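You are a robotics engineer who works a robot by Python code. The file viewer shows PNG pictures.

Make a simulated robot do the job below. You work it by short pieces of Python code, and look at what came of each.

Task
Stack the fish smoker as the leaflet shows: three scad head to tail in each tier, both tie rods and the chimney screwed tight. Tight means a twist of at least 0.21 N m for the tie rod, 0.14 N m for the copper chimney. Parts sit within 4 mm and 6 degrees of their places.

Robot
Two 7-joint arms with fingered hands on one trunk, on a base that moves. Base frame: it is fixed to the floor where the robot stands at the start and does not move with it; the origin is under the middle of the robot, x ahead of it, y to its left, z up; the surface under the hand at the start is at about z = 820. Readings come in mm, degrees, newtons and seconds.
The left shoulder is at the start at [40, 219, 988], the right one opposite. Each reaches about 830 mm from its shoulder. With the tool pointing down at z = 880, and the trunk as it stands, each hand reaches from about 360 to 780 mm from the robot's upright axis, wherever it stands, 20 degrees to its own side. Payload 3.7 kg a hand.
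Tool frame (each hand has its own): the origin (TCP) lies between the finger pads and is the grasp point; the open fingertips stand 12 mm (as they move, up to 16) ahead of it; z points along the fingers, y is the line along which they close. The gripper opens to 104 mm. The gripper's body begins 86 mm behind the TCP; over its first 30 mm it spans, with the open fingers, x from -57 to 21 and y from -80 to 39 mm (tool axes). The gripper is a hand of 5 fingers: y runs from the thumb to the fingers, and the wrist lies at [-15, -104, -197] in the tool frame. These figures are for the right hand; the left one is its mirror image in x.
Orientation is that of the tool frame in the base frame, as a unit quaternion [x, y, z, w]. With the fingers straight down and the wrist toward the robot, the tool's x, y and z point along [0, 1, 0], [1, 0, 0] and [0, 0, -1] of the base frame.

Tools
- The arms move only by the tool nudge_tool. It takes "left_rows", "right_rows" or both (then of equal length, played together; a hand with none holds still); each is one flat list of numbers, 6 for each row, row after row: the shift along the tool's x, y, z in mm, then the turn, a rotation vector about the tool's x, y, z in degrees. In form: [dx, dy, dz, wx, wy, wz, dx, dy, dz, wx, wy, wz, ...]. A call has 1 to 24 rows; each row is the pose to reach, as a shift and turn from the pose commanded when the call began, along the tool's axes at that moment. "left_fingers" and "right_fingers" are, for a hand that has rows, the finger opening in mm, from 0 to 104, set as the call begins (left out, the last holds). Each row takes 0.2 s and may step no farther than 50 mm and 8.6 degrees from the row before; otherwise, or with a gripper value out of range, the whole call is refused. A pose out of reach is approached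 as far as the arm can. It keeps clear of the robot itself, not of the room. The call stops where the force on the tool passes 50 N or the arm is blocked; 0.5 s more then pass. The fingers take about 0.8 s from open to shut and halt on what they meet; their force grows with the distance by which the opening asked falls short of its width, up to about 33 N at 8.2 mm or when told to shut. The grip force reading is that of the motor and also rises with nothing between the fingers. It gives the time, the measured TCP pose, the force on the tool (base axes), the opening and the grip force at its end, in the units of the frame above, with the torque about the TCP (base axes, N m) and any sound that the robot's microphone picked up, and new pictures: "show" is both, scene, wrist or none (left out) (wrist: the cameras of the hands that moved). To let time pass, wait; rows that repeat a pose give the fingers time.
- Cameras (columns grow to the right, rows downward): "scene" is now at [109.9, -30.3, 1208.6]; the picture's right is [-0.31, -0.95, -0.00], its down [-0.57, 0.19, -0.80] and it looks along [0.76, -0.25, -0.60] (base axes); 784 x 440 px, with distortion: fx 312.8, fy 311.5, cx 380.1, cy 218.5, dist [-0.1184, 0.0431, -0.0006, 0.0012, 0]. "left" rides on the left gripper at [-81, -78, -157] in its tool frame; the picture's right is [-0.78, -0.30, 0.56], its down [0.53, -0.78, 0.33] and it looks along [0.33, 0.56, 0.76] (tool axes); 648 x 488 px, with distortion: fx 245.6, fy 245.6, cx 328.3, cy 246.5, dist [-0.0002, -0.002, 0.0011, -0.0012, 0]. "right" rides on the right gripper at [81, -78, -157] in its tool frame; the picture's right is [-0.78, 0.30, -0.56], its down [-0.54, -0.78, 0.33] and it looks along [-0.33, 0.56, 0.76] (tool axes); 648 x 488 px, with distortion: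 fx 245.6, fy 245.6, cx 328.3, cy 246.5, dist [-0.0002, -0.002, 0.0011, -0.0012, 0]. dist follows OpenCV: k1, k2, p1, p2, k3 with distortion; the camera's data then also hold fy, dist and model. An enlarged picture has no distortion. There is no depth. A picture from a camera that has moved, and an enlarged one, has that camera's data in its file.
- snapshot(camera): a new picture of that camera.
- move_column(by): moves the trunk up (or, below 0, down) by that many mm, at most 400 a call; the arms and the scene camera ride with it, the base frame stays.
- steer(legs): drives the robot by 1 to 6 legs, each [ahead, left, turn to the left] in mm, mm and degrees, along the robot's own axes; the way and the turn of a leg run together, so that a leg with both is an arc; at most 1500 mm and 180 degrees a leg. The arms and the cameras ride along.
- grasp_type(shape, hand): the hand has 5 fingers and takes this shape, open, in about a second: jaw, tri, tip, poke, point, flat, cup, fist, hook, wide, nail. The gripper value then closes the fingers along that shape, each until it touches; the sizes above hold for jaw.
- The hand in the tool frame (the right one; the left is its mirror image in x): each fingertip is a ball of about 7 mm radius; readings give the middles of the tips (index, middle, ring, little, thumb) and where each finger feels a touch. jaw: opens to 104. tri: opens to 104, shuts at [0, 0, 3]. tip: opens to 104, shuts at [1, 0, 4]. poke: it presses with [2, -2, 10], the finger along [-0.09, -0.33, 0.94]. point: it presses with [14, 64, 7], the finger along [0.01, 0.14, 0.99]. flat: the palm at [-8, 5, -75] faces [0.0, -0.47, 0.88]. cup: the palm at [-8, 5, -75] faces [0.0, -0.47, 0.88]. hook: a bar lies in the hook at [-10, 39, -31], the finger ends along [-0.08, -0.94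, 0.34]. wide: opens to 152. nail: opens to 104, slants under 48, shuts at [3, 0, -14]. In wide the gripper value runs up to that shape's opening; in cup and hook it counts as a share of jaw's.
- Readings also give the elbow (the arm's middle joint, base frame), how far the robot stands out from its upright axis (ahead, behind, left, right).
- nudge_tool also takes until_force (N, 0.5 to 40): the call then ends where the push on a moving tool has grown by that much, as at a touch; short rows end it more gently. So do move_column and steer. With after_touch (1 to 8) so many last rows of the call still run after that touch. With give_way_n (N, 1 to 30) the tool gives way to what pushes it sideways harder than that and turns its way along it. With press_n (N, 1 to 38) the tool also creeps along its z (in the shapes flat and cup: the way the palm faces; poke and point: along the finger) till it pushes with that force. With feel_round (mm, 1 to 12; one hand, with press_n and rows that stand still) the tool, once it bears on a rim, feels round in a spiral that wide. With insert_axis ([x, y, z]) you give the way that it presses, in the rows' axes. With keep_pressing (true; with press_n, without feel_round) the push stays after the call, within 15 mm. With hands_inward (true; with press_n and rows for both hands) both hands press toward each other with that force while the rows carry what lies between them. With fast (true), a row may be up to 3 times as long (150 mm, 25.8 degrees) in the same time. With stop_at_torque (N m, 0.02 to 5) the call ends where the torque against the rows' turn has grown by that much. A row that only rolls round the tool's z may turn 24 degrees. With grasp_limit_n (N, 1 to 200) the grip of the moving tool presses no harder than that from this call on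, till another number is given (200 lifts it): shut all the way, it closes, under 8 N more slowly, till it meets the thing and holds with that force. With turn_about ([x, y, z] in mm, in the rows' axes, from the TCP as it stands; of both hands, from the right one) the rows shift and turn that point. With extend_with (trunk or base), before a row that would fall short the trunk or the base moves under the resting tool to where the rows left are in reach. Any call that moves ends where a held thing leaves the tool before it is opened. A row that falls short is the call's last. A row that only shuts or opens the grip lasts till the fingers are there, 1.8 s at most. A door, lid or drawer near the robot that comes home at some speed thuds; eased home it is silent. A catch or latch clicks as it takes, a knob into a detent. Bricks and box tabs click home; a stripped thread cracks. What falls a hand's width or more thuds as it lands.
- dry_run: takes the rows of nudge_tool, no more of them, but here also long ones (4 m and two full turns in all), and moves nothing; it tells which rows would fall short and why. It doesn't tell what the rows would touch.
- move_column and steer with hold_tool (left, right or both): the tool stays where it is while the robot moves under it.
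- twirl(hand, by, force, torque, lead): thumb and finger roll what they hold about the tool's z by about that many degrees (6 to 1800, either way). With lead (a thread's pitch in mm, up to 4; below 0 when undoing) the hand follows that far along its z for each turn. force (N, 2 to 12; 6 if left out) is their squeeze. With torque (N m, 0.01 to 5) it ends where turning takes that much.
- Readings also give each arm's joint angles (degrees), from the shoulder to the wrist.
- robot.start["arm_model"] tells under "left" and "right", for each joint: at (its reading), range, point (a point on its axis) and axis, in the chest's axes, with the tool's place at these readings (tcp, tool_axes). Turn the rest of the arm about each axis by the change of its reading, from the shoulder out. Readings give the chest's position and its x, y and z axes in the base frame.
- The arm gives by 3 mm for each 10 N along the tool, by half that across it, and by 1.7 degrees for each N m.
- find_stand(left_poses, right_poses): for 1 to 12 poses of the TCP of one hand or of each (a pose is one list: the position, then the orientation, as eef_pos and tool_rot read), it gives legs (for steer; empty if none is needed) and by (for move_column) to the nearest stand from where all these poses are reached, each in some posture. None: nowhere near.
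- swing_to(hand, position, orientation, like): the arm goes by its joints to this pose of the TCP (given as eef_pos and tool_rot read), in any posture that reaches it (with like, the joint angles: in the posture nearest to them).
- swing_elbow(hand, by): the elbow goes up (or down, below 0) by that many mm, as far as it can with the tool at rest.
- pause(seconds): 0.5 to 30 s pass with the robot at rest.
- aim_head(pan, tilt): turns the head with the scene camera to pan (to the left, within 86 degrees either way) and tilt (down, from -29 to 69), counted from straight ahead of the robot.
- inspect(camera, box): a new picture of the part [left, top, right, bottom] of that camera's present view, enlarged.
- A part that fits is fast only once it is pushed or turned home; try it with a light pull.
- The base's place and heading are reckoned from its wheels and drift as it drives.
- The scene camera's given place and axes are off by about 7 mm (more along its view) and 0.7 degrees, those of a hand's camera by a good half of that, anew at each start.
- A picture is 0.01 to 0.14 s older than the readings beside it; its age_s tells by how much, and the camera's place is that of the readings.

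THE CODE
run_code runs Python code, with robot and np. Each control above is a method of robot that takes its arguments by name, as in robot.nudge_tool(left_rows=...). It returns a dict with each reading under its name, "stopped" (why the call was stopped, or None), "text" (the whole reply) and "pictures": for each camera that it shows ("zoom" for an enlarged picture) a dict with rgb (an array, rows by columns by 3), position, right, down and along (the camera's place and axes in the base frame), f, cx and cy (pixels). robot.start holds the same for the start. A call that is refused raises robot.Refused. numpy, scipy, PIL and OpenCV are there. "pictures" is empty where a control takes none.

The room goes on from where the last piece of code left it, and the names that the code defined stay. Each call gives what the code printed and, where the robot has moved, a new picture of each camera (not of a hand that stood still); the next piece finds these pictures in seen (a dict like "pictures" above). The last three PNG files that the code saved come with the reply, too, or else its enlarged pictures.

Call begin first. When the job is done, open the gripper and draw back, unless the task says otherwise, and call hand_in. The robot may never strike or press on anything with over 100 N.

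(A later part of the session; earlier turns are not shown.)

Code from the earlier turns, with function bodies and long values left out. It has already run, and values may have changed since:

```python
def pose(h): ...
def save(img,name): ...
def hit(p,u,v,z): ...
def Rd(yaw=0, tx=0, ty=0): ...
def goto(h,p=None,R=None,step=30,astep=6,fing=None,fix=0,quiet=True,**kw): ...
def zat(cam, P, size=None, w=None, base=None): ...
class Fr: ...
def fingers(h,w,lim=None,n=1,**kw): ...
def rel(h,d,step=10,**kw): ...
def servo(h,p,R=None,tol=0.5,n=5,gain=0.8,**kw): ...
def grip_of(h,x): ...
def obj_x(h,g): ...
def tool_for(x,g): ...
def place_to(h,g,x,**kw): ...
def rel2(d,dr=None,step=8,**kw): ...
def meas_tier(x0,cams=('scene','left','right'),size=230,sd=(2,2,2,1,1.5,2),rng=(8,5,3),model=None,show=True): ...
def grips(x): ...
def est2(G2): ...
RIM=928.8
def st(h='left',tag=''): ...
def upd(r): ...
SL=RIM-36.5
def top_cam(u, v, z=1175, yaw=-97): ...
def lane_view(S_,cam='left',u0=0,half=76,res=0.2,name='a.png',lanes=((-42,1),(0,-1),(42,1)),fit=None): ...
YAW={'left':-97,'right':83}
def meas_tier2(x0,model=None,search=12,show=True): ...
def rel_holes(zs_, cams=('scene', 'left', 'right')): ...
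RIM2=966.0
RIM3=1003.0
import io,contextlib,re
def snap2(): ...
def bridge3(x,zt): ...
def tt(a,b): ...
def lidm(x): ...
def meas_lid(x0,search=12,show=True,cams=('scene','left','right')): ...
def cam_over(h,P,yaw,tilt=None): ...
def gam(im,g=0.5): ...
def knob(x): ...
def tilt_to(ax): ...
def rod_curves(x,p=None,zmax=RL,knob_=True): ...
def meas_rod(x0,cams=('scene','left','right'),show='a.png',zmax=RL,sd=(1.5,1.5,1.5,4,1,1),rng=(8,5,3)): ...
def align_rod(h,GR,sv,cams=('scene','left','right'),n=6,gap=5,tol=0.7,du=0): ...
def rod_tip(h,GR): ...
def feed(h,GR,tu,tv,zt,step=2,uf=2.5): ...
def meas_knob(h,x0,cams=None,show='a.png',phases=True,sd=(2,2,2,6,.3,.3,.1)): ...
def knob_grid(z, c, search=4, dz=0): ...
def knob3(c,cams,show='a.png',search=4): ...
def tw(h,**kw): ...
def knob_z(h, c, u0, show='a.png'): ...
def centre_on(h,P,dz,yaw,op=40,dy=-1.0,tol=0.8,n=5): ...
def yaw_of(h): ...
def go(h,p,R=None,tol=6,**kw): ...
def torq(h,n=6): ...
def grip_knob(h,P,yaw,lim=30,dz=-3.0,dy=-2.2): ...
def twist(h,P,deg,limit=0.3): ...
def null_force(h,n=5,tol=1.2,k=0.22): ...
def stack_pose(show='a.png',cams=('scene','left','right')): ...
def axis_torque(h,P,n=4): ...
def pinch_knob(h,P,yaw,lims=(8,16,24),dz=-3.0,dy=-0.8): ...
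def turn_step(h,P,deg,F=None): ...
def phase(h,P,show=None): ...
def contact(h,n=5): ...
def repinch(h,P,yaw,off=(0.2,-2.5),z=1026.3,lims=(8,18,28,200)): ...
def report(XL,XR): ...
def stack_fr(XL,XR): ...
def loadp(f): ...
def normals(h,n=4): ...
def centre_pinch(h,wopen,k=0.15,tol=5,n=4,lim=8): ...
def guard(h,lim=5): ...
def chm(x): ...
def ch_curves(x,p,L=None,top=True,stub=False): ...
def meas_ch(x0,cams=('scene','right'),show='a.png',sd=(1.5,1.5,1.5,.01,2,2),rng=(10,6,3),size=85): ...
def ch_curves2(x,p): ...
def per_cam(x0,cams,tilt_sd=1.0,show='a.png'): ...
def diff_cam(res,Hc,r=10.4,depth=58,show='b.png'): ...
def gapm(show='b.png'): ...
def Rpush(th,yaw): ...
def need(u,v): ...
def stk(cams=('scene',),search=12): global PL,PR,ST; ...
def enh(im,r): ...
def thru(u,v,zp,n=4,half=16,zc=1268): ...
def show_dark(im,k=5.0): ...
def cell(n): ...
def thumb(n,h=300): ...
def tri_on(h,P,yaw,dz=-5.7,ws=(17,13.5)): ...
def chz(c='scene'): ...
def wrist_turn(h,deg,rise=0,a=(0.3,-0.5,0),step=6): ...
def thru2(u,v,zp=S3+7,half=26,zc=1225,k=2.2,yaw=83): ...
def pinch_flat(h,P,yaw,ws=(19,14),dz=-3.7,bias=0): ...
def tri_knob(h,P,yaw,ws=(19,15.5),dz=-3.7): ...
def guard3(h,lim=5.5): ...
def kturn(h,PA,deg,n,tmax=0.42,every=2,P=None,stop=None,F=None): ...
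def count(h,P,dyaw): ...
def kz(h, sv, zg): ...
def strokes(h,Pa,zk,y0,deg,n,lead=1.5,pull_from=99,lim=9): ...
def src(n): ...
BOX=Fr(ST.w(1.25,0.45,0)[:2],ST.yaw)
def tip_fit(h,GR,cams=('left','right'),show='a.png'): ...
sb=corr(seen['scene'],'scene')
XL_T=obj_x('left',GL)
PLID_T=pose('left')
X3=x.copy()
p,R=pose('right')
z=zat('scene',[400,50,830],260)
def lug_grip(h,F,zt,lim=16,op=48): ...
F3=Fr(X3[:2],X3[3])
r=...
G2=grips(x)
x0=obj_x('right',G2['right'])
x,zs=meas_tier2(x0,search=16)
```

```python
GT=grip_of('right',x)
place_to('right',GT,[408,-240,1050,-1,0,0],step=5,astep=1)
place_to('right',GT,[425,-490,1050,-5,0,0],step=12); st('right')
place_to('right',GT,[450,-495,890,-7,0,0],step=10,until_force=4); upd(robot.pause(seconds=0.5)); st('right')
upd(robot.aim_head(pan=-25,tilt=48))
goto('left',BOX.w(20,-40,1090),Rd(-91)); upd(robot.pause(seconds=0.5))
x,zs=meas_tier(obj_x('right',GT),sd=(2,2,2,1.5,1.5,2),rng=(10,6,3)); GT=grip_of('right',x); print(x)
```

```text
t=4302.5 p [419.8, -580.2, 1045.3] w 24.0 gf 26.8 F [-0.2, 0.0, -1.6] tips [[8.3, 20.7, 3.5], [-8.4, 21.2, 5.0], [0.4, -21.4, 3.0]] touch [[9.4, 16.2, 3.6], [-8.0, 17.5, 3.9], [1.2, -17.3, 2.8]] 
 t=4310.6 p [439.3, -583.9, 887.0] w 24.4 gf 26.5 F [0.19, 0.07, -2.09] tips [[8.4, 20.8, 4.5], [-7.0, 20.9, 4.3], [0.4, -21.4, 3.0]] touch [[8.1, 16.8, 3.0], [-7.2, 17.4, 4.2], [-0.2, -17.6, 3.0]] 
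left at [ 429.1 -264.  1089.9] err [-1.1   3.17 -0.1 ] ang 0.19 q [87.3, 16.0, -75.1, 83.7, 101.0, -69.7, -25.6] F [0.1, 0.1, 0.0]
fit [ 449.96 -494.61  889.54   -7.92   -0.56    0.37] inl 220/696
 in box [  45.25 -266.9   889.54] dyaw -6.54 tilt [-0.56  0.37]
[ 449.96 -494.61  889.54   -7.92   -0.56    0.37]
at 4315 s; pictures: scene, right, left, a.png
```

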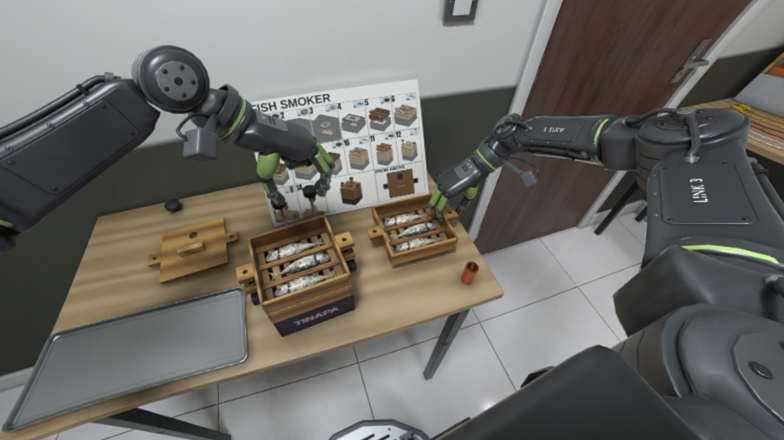

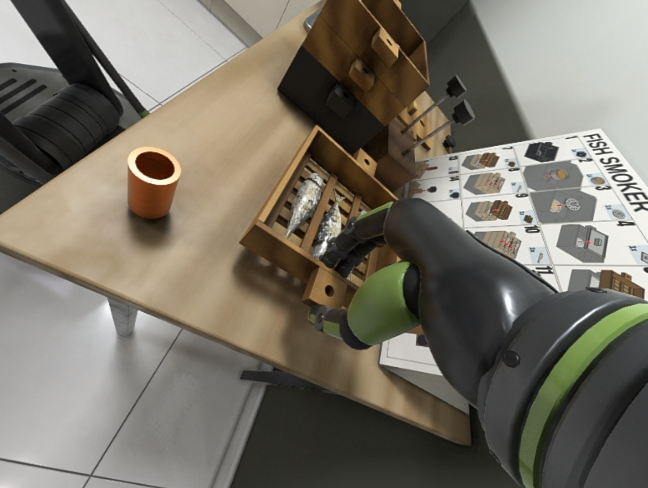

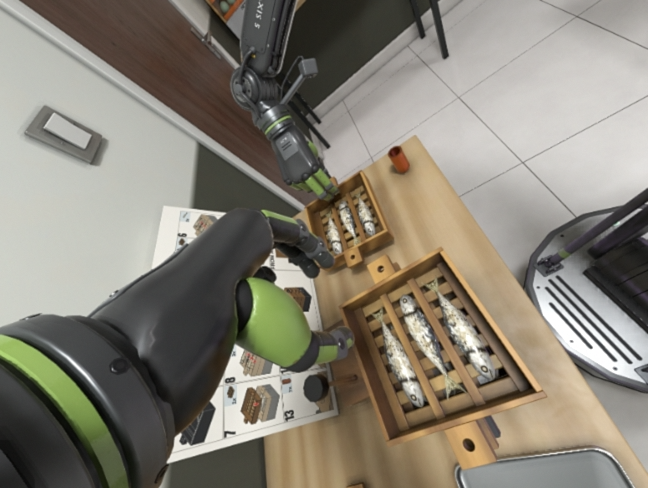

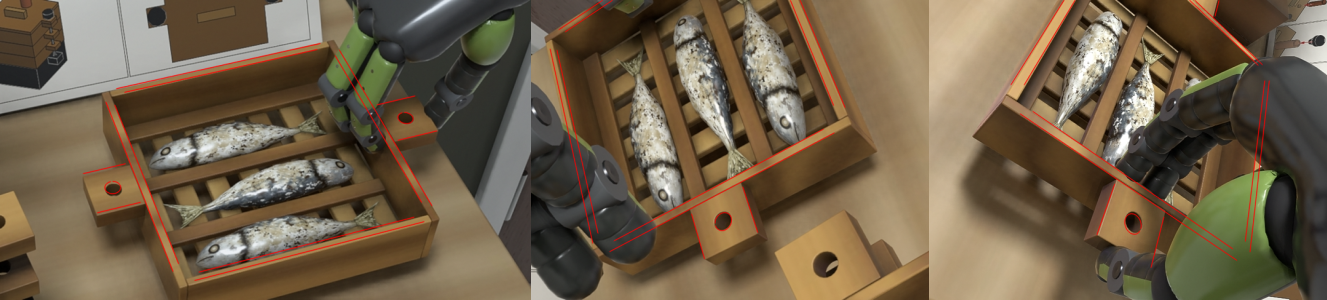

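```python
r=rel('right',[0,0,-18],step=2.5,until_force=3)
if not r['stopped']: r=rel('right',[0,0,-14],step=0.8,until_force=3)
upd(robot.pause(seconds=0.5)); st('right'); X3T=obj_x('right',GT); print(X3T)
upd(robot.nudge_tool(right_rows=[0.]*6*2,right_fingers=31,grasp_limit_n=200)); fingers('right',48); P3T=pose('right')
rel('right',[0,0,30],step=6,until_force=3); rel('right',[0,0,150],step=20)
goto('right',[430,-470,1090],Rd(83)); YAW['right']=83
upd(robot.aim_head(pan=-8,tilt=48))
S2=RIM2-36.5
top_cam(-10,10,z=1215,yaw=-91); z,im=lane_view(S2,'left',name='a.png',res=0.16)
rel_holes([RIM2,RIM,891.5],cams=('scene','left'))
```

```text
STOP stopped in row 15 (right hand): the force on the tool changed by as much as was asked; the commanded pose now lies on the row's line, as far along as the tool got
 t=4322.0 p [438.2, -583.5, 860.8] w 24.3 gf 26.2 F [0.33, 0.47, -0.24] tips [[10.0, 19.7, 2.6], [-8.1, 20.1, 4.0], [1.3, -22.7, 2.5]] touch [[9.8, 16.4, 2.7], [-7.9, 16.0, 3.8], [1.1, -18.5, 3.5]] 
[ 448.85 -494.02  863.81   -7.92   -0.32    0.28]
right w 48.4 gf 0.0 F [-0.1, -0.5, 0.0] p [438.7, -583.0, 861.7] tips [[9.2, 31.1, 3.8], [-9.0, 30.9, 3.7], [-25.0, -7.0, -56.2], [-36.1, -7.7, -61.8], [-0.1, -32.7, 3.0]] [] None
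scene L ['966:(-0.1,-0.0) s1.00', '929:(0.2,0.4) s0.59', '892:(-1.2,-0.1) s0.65']
scene R ['966:(-0.2,0.3) s0.98', '929:(-0.0,0.1) s0.59', '892:-']
left L ['966:-', '929:-', '892:-']
at 4334 s; pictures: scene, right, left, a.png
```

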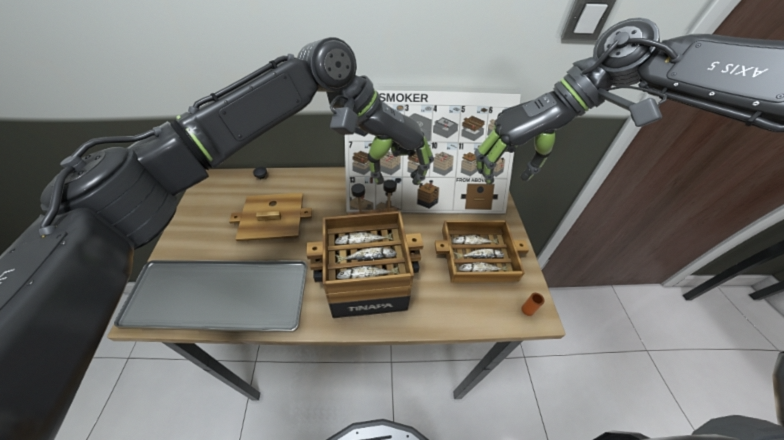

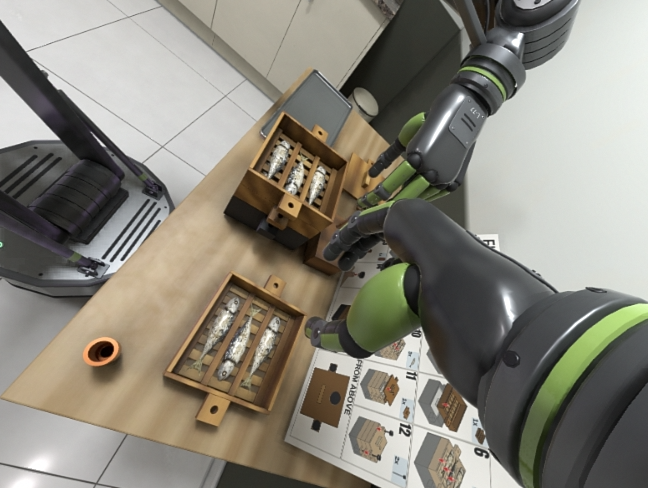

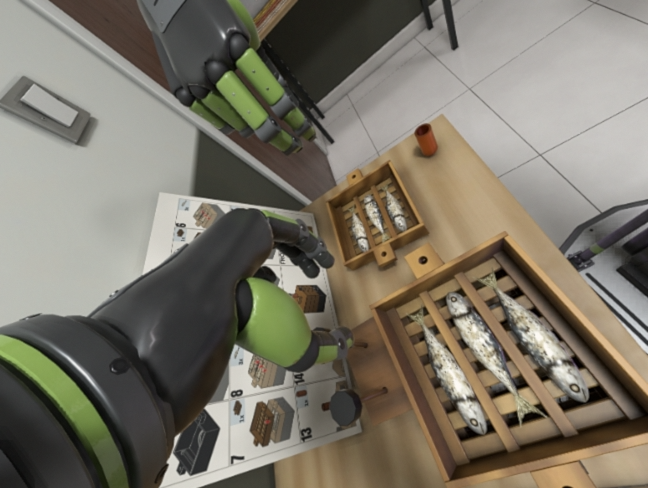

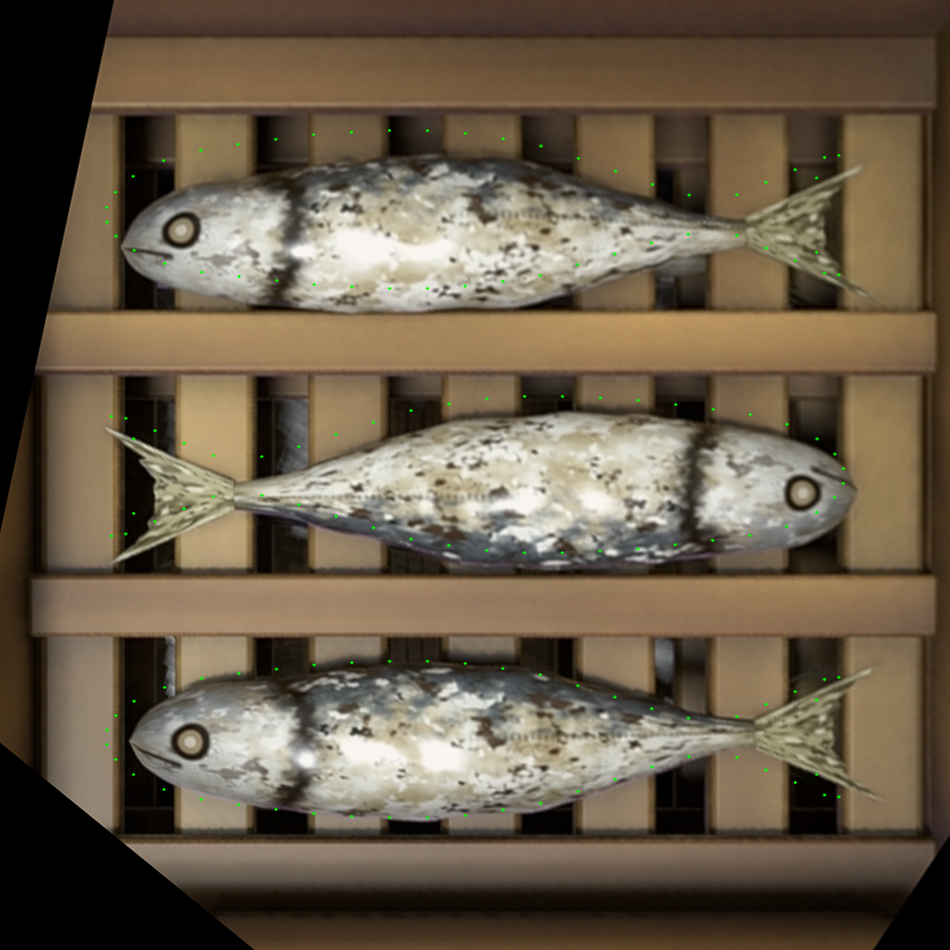

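```python
goto('left',[480,-20,1110],Rd(-50)); p,R=PLID_T
goto('left',p+[0,0,90],R,fing=36); YAW['left']=-1.4
print(robot.dry_run(left_rows=[float(v) for v in np.r_[R.inv().apply([12,158,-60]),0,0,0,R.inv().apply([12,158,-92]),0,0,0]])['text'][:100])
goto('left',p+[0,0,24],R,step=10,until_force=3); servo('left',p+[0,0,20],R,tol=0.9,n=3,until_force=3)
r=goto('left',p+[0,0,-0.8],R,step=3,until_force=3); assert not r['stopped']
servo('left',p+[0,0,-1.5],R,tol=0.8,n=3,until_force=3)
upd(robot.nudge_tool(left_rows=[0.]*6*3,left_fingers=0,grasp_limit_n=20)); guard3('left')
GL=grip_of('left',np.r_[XL_T[:2],835,XL_T[3],0,0])
rel('left',[0,0,8],step=1.5); rel('left',[0,0,22],step=5); 
place_to('left',GL,[645,157,862,-4,0,-1.5],step=10,until_force=4); st()
r=rel('left',[0,0,-16],step=3,until_force=3.5)
if not r['stopped']: r=rel('left',[0,0,-16],step=1.2,until_force=3.5)
upd(robot.pause(seconds=0.5)); st(); XL_T=obj_x('left',GL); print(XL_T)
fingers('left',36,lim=200); PLID_T=pose('left'); rel('left',[0,0,30],step=5,until_force=3); rel('left',[-20,-10,100],step=20)
goto('left',[480,-20,1080],Rd(-50)); goto('left',BOX.w(10,150,1070),Rd(BOX.yaw-90),fing=48); goto('right',BOX.w(0,-150,1070),Rd(BOX.yaw+90),fing=48); upd(robot.pause(seconds=0.5))
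x,zs=meas_tier2([*BOX.w(0,0,RIM2),BOX.yaw,0,0],search=6); X2=x.copy()
```

```text
every row is in reach
left fingertips at the last pose, as now bent (base frame): [[655.0, 151.0, 84
left at [620.   -0.8 875.2] err [ 0.76 -0.26  3.02] ang 0.51 q [69.5, 30.9, -85.0, 67.2, 46.4, -48.2, 49.8] F [-0.6, 0.8, -0.1]
left servo n=2 err [ 0.9 -0.2  3.3] ang 0.48
left servo n=2 err [0.4 0.6 0.2] ang 0.16
  F tool [-0.5 -0.2 -0.4] Tz -0.03 [619.5  -0.1 850.3] w 9.9 gf 19.6 [[-7.8, 11.6], [8.2, 11.9], [0.0, -11.2]] [True, True, True]
 t=4362.1 p [630.6, 158.9, 877.4] w 9.7 gf 20.2 F [-1.0, -0.9, -1.6] tips [[-7.8, 11.6, 3.4], [9.7, 12.4, 3.0], [1.1, -11.0, 1.4]] touch [[-8.5, 8.5, 4.2], [9.5, 8.1, 3.0], [1.2, -5.3, 3.0]] 
STOP stopped in row 14 (left hand): the force on the tool changed by as much as was asked; the commanded pose now lies on the row's line, as far along as the tool got
 t=4368.4 p [629.9, 158.6, 850.7] w 10.0 gf 19.6 F [-0.1, 0.15, -0.37] tips [[-7.8, 11.2, 3.3], [9.7, 12.4, 3.0], [1.3, -11.5, 2.2]] touch [[-8.1, 6.8, 3.4], [10.1, 6.4, 2.7], [0.0, -7.4, 2.8]] 
[644.83 156.99 835.83  -4.    -0.21  -1.64]
left w 37.3 gf 0.1 F [0.7, 0.1, 0.0] p [630.4, 158.8, 850.2] tips [[-9.2, 25.2, 2.9], [8.6, 25.0, 2.6], [25.5, -7.1, -56.3], [36.3, -7.5, -61.7], [0.0, -26.9, 2.7]] [] None
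holes [  0.23  91.75 966.03] [0.22, 0.22] [  0.03 -91.89 965.73] [0.26, 0.28, 0.3]
fit [ 411.36 -226.78  965.56   -1.46    0.17    0.26] inl 390/696
 in box [  0.19  -0.07 965.56] dyaw -0.07 tilt [0.17 0.26]
at 4382 s; pictures: scene, right, left, a.png
```

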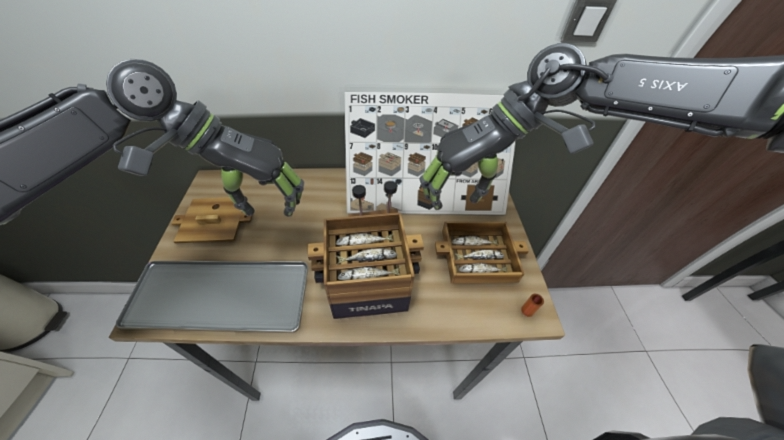

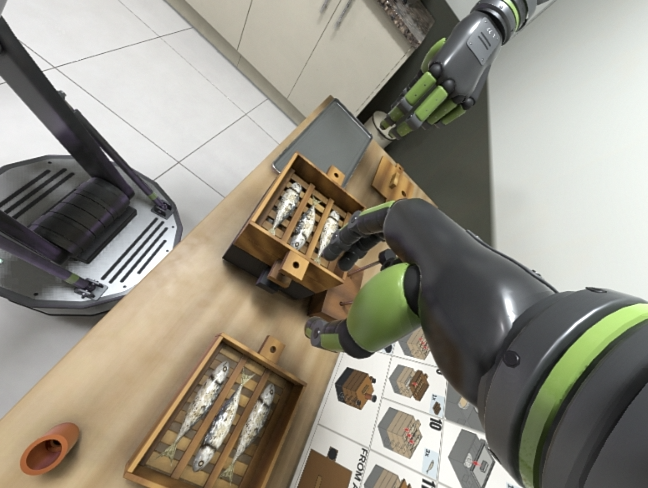

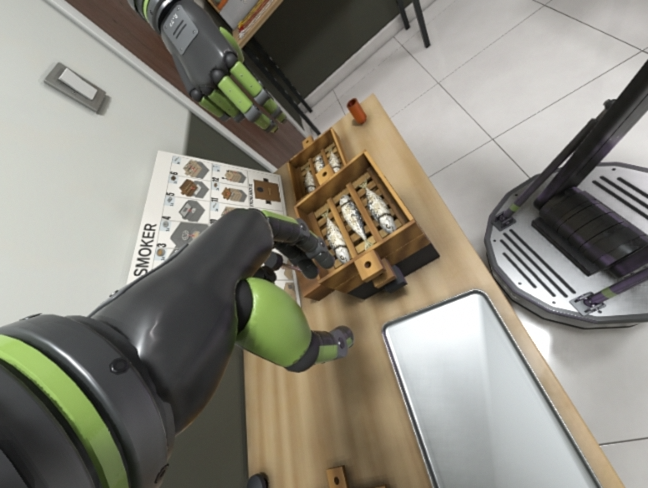

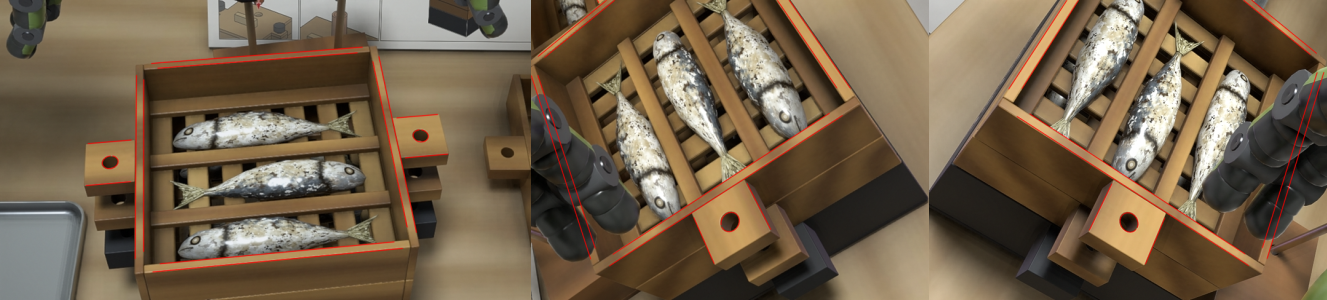

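```python
F2=Fr(X2[:2],X2[3])
lug_grip('right',F2,965.8); lug_grip('left',F2,965.8)
G2=grips(np.r_[X2[:2],965.8,X2[3],0,0])
r=rel2([0,0,9],step=0.8,until_force=6); assert not r['stopped']
r=rel2([0,0,28],step=2.5,until_force=4); upd(robot.pause(seconds=0.5)); st('left'); st('right'); assert not r['stopped']
upd(robot.nudge_tool(left_rows=[0.]*6*3,left_fingers=0,grasp_limit_n=26)); st('left')
upd(robot.nudge_tool(right_rows=[0.]*6*2,right_fingers=32,grasp_limit_n=200)); fingers('right',48); st('left')
rel('right',[0,0,30],step=8,until_force=3); rel('right',[0,-40,60],step=15)
x0=obj_x('left',G2['left']); x0[4]+=2.5; x0[2]-=4
x,zs=meas_tier2(x0,search=16); GT=grip_of('left',x); st('left')
```

```text
right servo n=3 err [-1.08  0.15  0.5 ] ang 0.50
  F tool [ 0.2 -0.3  0. ] Tz 0.03 [ 408.3 -315.7  963.8] w 31.7 gf 5.0 [[8.1, 21.3], [-8.8, 20.9], [0.5, -24.6]] [True, True, True]
  F tool [ 0.4  0.5 -0.6] Tz -0.02 [ 409.3 -315.1  963.5] w 29.0 gf 16.3 [[9.3, 19.9], [-8.7, 18.9], [0.5, -22.6]] [True, True, True]
left at [ 416.8 -137.6  984.8] err [ 3.16 -0.29 -1.  ] ang 0.42 q [75.9, 36.9, -79.6, 96.1, 100.9, -62.9, -38.4] F [0.5, 0.0, -0.4]
left servo n=3 err [ 0.16 -1.39 -1.1 ] ang 0.18
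  F tool [0.4 0.7 0.2] Tz -0.02 [ 413.7 -138.9  962.1] w 30.7 gf 5.1 [[-9.2, 22.6], [7.6, 23.6], [-0.2, -22.4]] [True, True, True]
  F tool [ 0.9  0.8 -0.4] Tz 0.04 [ 413.8 -138.9  961.9] w 29.5 gf 15.5 [[-9.1, 21.9], [7.7, 22.3], [-0.2, -22.4]] [True, True, True]
 t=4416.2 p [414.2, -138.2, 1002.3] w 29.3 gf 16.0 F [0.24, -0.74, -1.63] tips [[-9.1, 21.9, 5.1], [8.0, 22.5, 4.5], [-0.6, -22.3, 2.7]] touch [[-8.9, 17.2, 4.6], [7.7, 16.9, 3.9], [-0.7, -16.8, 2.8]] 
 t=4416.2 p [409.9, -316.8, 998.4] w 27.9 gf 15.7 F [0.17, 0.49, -0.81] tips [[7.3, 20.3, 4.2], [-7.9, 19.3, 3.9], [-0.1, -23.0, 2.7]] touch [[7.1, 16.3, 4.3], [-8.3, 16.9, 3.9], [0.5, -17.0, 2.6]] 
 t=4417.1 p [414.3, -138.1, 1002.2] w 25.9 gf 26.0 F [-0.24, -0.54, -1.8] tips [[-10.3, 21.4, 4.2], [8.7, 20.4, 4.2], [-1.5, -22.2, 3.3]] touch [[-10.3, 16.8, 3.6], [9.4, 17.2, 3.4], [-1.1, -17.2, 2.7]] 
right w 47.9 gf 0.0 F [-0.4, -0.5, 0.1] p [409.9, -316.8, 998.5] tips [[8.6, 31.1, 3.7], [-9.1, 31.5, 4.2], [-25.1, -7.1, -55.8], [-35.7, -8.9, -63.7], [-0.7, -31.8, 3.7]] [] None
 t=4419.2 p [413.3, -138.1, 1001.3] w 25.2 gf 25.5 F [-0.19, -0.06, -2.32] tips [[-8.9, 21.5, 3.6], [9.2, 22.5, 3.0], [-1.5, -22.2, 3.3]] touch [[-9.5, 18.0, 4.3], [9.5, 16.2, 2.8], [-0.6, -16.0, 2.8]] 
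holes [  -1.55   90.29 1004.36] [0.03, 0.03] [ -0.79 -92.65 992.14] [0.28, 0.26, 0.03]
fit [ 410.48 -227.86  997.64   -1.31    3.64    0.49] inl 326/696
 in box [ -0.66  -1.18 997.64] dyaw 0.08 tilt [3.64 0.49]
 t=4422.9 p [413.4, -138.2, 1001.3] w 25.1 gf 25.7 F [0.0, 0.0, -1.4] tips [[-8.6, 21.5, 3.6], [9.9, 21.2, 3.7], [-1.5, -22.2, 3.3]] touch [[-9.6, 18.7, 3.5], [9.4, 17.3, 3.6], [-0.6, -17.2, 2.6]]
at 4423 s; pictures: scene, right, left, a.png
```

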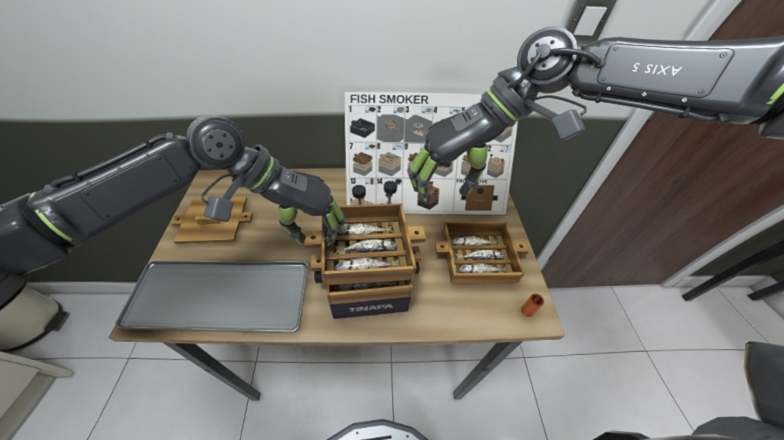

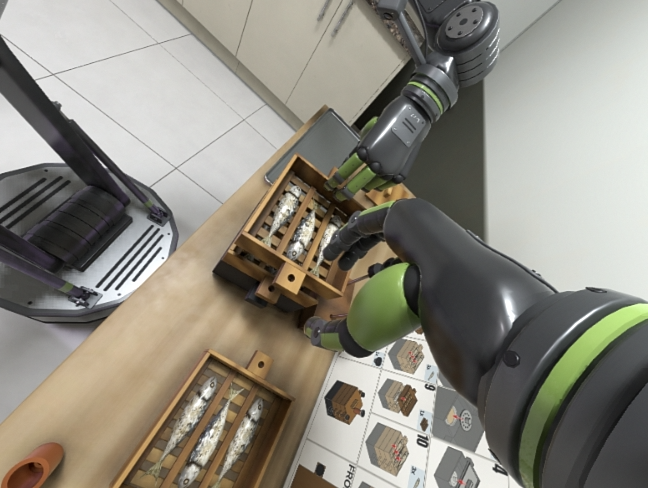

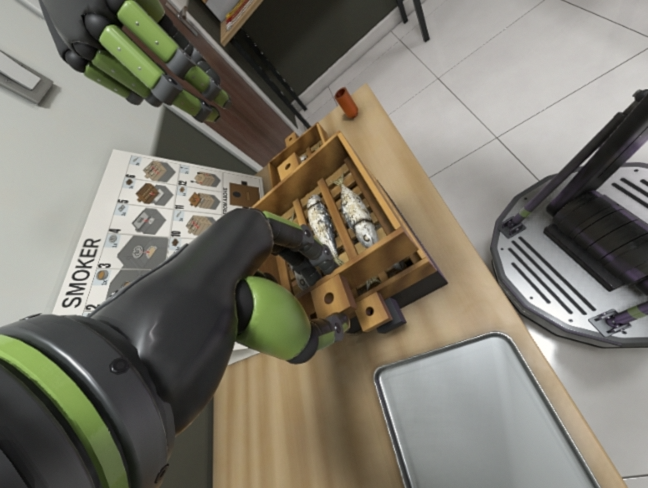

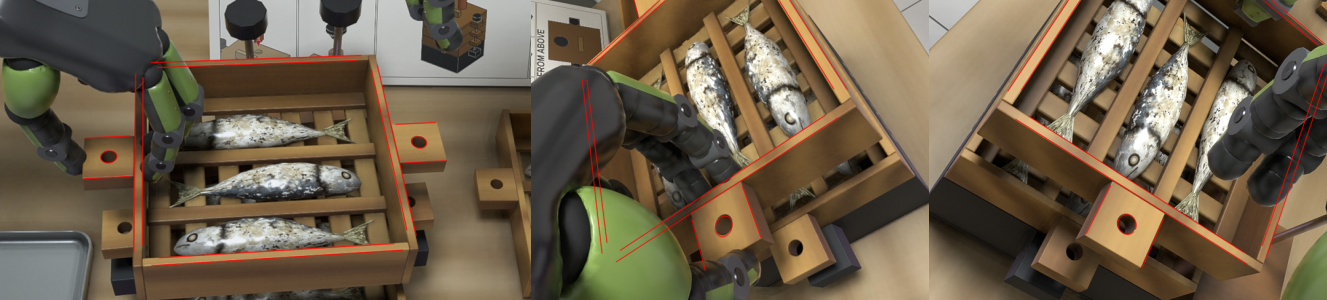

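```python
place_to('left',GT,[411,-220,1020,-1.3,0,0],step=5,astep=1)
place_to('left',GT,[440,-55,1020,-3,0,0],step=12); place_to('left',GT,[605,-55,1000,-4,0,0],step=12); st()
place_to('left',GT,[608,-56,890,-4,0,0],step=10,until_force=4); upd(robot.pause(seconds=0.5)); st()
x,zs=meas_tier(obj_x('left',GT),cams=('scene','left'),sd=(2,2,2,1.5,1.5,2),rng=(10,6,3)); print(x)
r=rel('left',[0,0,-16],step=2.5,until_force=3)
if not r['stopped']: r=rel('left',[0,0,-18],step=0.8,until_force=3)
upd(robot.pause(seconds=0.5)); st(); X2T=obj_x('left',GT); print(X2T)
```

```text
left at [ 414.7 -127.8 1015.9] err [ 0.79  2.49 -2.08] ang 0.45 q [75.7, 40.0, -75.0, 98.1, 104.4, -64.2, -40.1] F [-0.6, -0.6, -2.2]
left at [ 443.6   32.1 1019. ] err [-1.97 -2.49  1.02] ang 0.37 q [73.0, 53.3, -68.6, 85.2, 115.1, -78.4, -65.6] F [0.1, 0.3, -2.5]
left at [ 580.3   32.  1002.6] err [-31.83  -2.48   4.62] ang 0.21 q [85.4, 14.1, -69.6, 6.8, 109.9, -95.7, -101.3] F [-0.4, 0.1, -2.3]
 t=4431.6 p [580.3, 32.0, 1002.6] w 25.5 gf 25.2 F [-0.4, 0.1, -2.3] tips [[-8.1, 21.2, 4.8], [10.5, 20.7, 3.1], [-0.6, -21.3, 2.9]] touch [[-8.5, 17.4, 3.7], [9.6, 17.6, 3.4], [0.0, -16.8, 2.6]] 
left at [ 579.7   33.2 1000.3] err [-35.43  -0.28 112.32] ang 0.14 q [84.6, 15.2, -68.9, 9.0, 109.4, -95.0, -100.4] F [0.1, -1.0, -2.5]
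 t=4433.0 p [579.8, 33.2, 1000.6] w 25.5 gf 26.2 F [0.24, 0.08, -2.1] tips [[-8.1, 21.2, 4.8], [10.5, 20.7, 3.1], [-0.6, -21.3, 2.9]] touch [[-8.9, 17.0, 4.0], [9.7, 17.1, 3.4], [0.2, -16.8, 3.3]] 
fit [ 574.92  -57.31 1000.8    -3.63    0.45   -1.12] inl 265/464
 in box [ 159.61  173.29 1000.8 ] dyaw -2.25 tilt [ 0.45 -1.12]
[ 574.92  -57.31 1000.8    -3.63    0.45   -1.12]
 t=4442.4 p [577.2, 33.6, 966.8] w 25.1 gf 26.2 F [0.13, 0.27, -2.14] tips [[-9.1, 21.3, 3.7], [10.5, 20.7, 3.1], [1.0, -22.3, 2.7]] touch [[-9.0, 16.9, 4.0], [10.2, 17.1, 3.4], [0.8, -16.8, 2.4]] 
[569.99 -55.87 968.84  -4.05  -0.01  -0.2 ]
at 4442 s; pictures: scene, left, a.png
```

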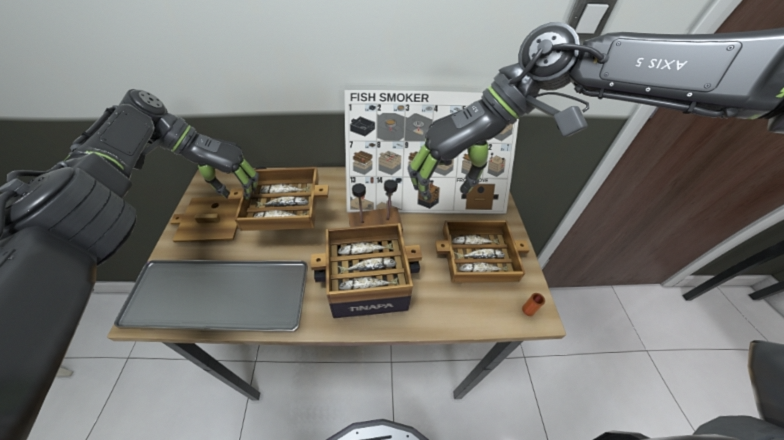

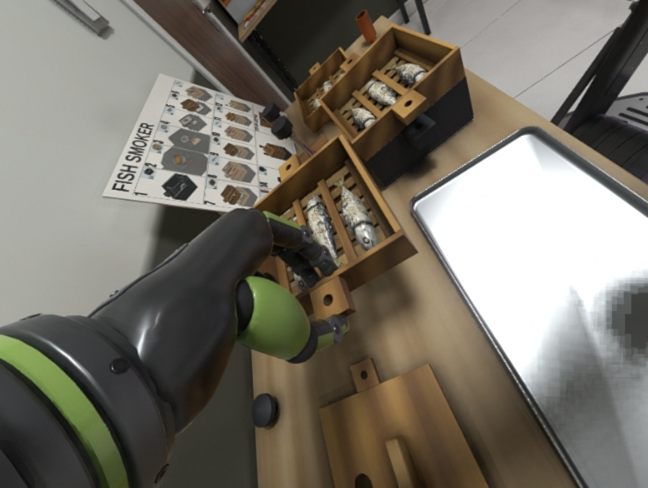

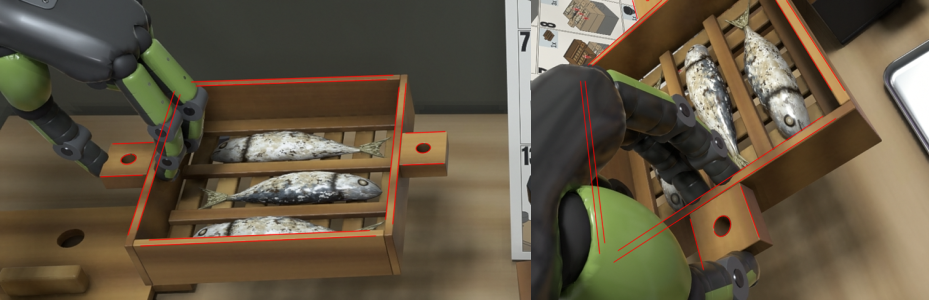

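```python
def dry(h,poses):
    p,R=pose(h); rows=[]
    for pp,RR in poses: rows+=[*R.inv().apply(np.array(pp)-p),*(R.inv()*RR).as_rotvec(degrees=True)]
    t=robot.dry_run(**{h+'_rows':[float(v) for v in rows]})['text']; print(t.split('fingertips')[0][:400]); return t.startswith('every row')
ps=[tool_for(np.array(x_,float),GT) for x_ in ([580,-60,975,15,0,0],[612,-70,965,32,0,0],[612,-70,860,32,0,0])]
if dry('left',ps):
    go('left',*ps[0],step=8,astep=3,until_force=4); go('left',*ps[1],step=8,astep=3,until_force=4)
    place_to('left',GT,[612,-70,895,32,0,0],step=8,until_force=4); upd(robot.pause(seconds=0.5)); st(); YAW['left']=-58
    x,zs=meas_tier(obj_x('left',GT),cams=('scene','left'),sd=(2,2,2,1.5,1.5,2),rng=(10,6,3)); print(x)
```

```text
every row is in reach
left 
 t=4450.7 p [565.0, 4.4, 891.8] w 25.2 gf 26.2 F [-0.02, -0.29, -1.94] tips [[-9.1, 21.3, 3.7], [9.4, 21.6, 2.6], [0.5, -21.4, 2.6]] touch [[-8.4, 16.9, 4.3], [9.4, 15.8, 2.8], [-0.1, -18.0, 2.7]] 
fit [612.14 -69.89 894.32  32.43   0.59  -1.16] inl 259/464
 in box [197.13 161.61 894.32] dyaw 33.81 tilt [ 0.59 -1.16]
[612.14 -69.89 894.32  32.43   0.59  -1.16]
at 4451 s; pictures: scene, left, a.png
```

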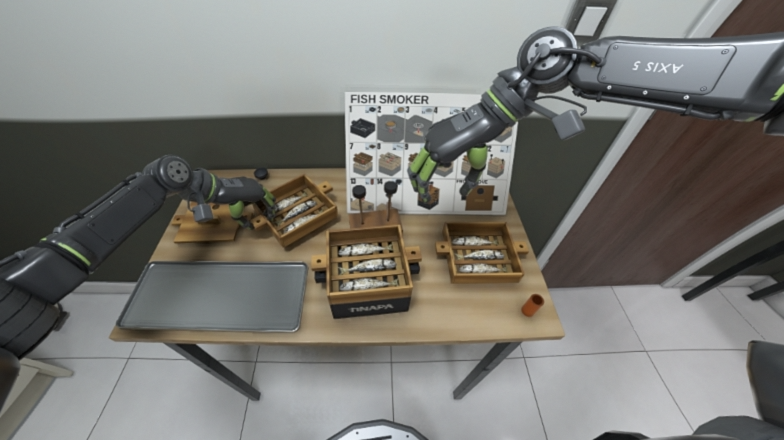

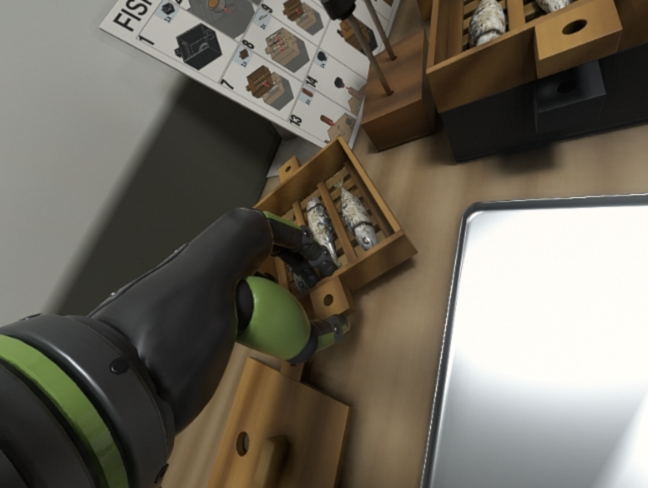

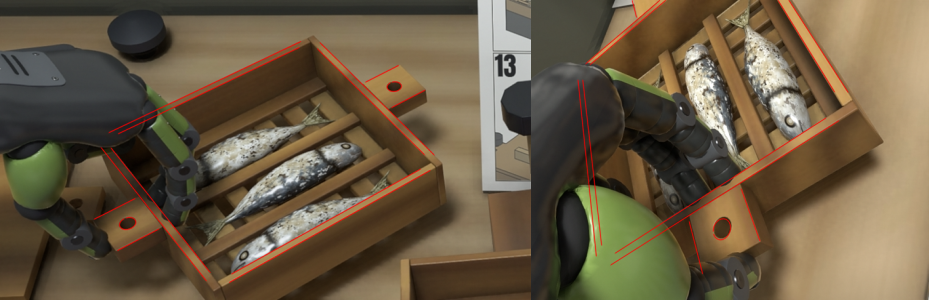

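```python
r=rel('left',[0,-2,-20],step=2.5,until_force=3)
if not r['stopped']: r=rel('left',[0,0,-16],step=0.8,until_force=3)
upd(robot.pause(seconds=0.5)); st(); X2T=obj_x('left',GT); print(X2T); assert X2T[2]<867
upd(robot.nudge_tool(left_rows=[0.]*6*2,left_fingers=32,grasp_limit_n=200)); fingers('left',48); P2T=pose('left')
rel('left',[0,0,30],step=6,until_force=3); rel('left',[-20,0,140],step=20)
goto('left',[470,-60,1060],Rd(-80)); goto('right',[400,-470,1090],Rd(83)); YAW['left']=-80
top_cam(-10,10,z=1190,yaw=-91); YAW['left']=-91; z,im=lane_view(SL,'left',name='a.png',res=0.16)
rel_holes([RIM,891.5],cams=('scene','left'))
```

```text
STOP stopped in row 19 (left hand): the force on the tool changed by as much as was asked; the commanded pose now lies on the row's line, as far along as the tool got
 t=4458.1 p [564.1, 3.0, 861.6] w 25.2 gf 26.2 F [-0.29, 0.12, -1.08] tips [[-8.4, 20.1, 3.9], [9.9, 21.2, 3.8], [-1.3, -22.6, 2.6]] touch [[-8.1, 17.5, 3.9], [9.2, 16.0, 2.9], [-1.4, -18.2, 4.9]] 
[611.09 -73.47 863.8   32.12  -0.11   0.13]
left w 47.5 gf 0.1 F [1.0, -0.4, -1.0] p [565.6, 4.2, 861.4] tips [[-8.2, 31.6, 4.4], [8.5, 30.6, 3.6], [24.7, -6.9, -54.5], [36.4, -6.9, -61.7], [0.7, -31.7, 2.8]] [] None
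left at [ 482.9 -296.2 1030.3] err [ 1.86 -0.34 -2.7 ] ang 0.55 q [79.6, 4.8, -72.1, 63.4, 94.3, -70.0, -37.8] F [-0.7, 0.6, 0.8]
scene L ['929:(-0.3,-0.2) s0.99', '892:(-1.1,-0.3) s0.60']
scene R ['929:(-0.4,-0.1) s0.81', '892:(-1.0,-0.4) s0.60']
left L ['929:(-0.2,-1.8) s0.53', '892:-']
at 4472 s; pictures: scene, right, left, a.png
```

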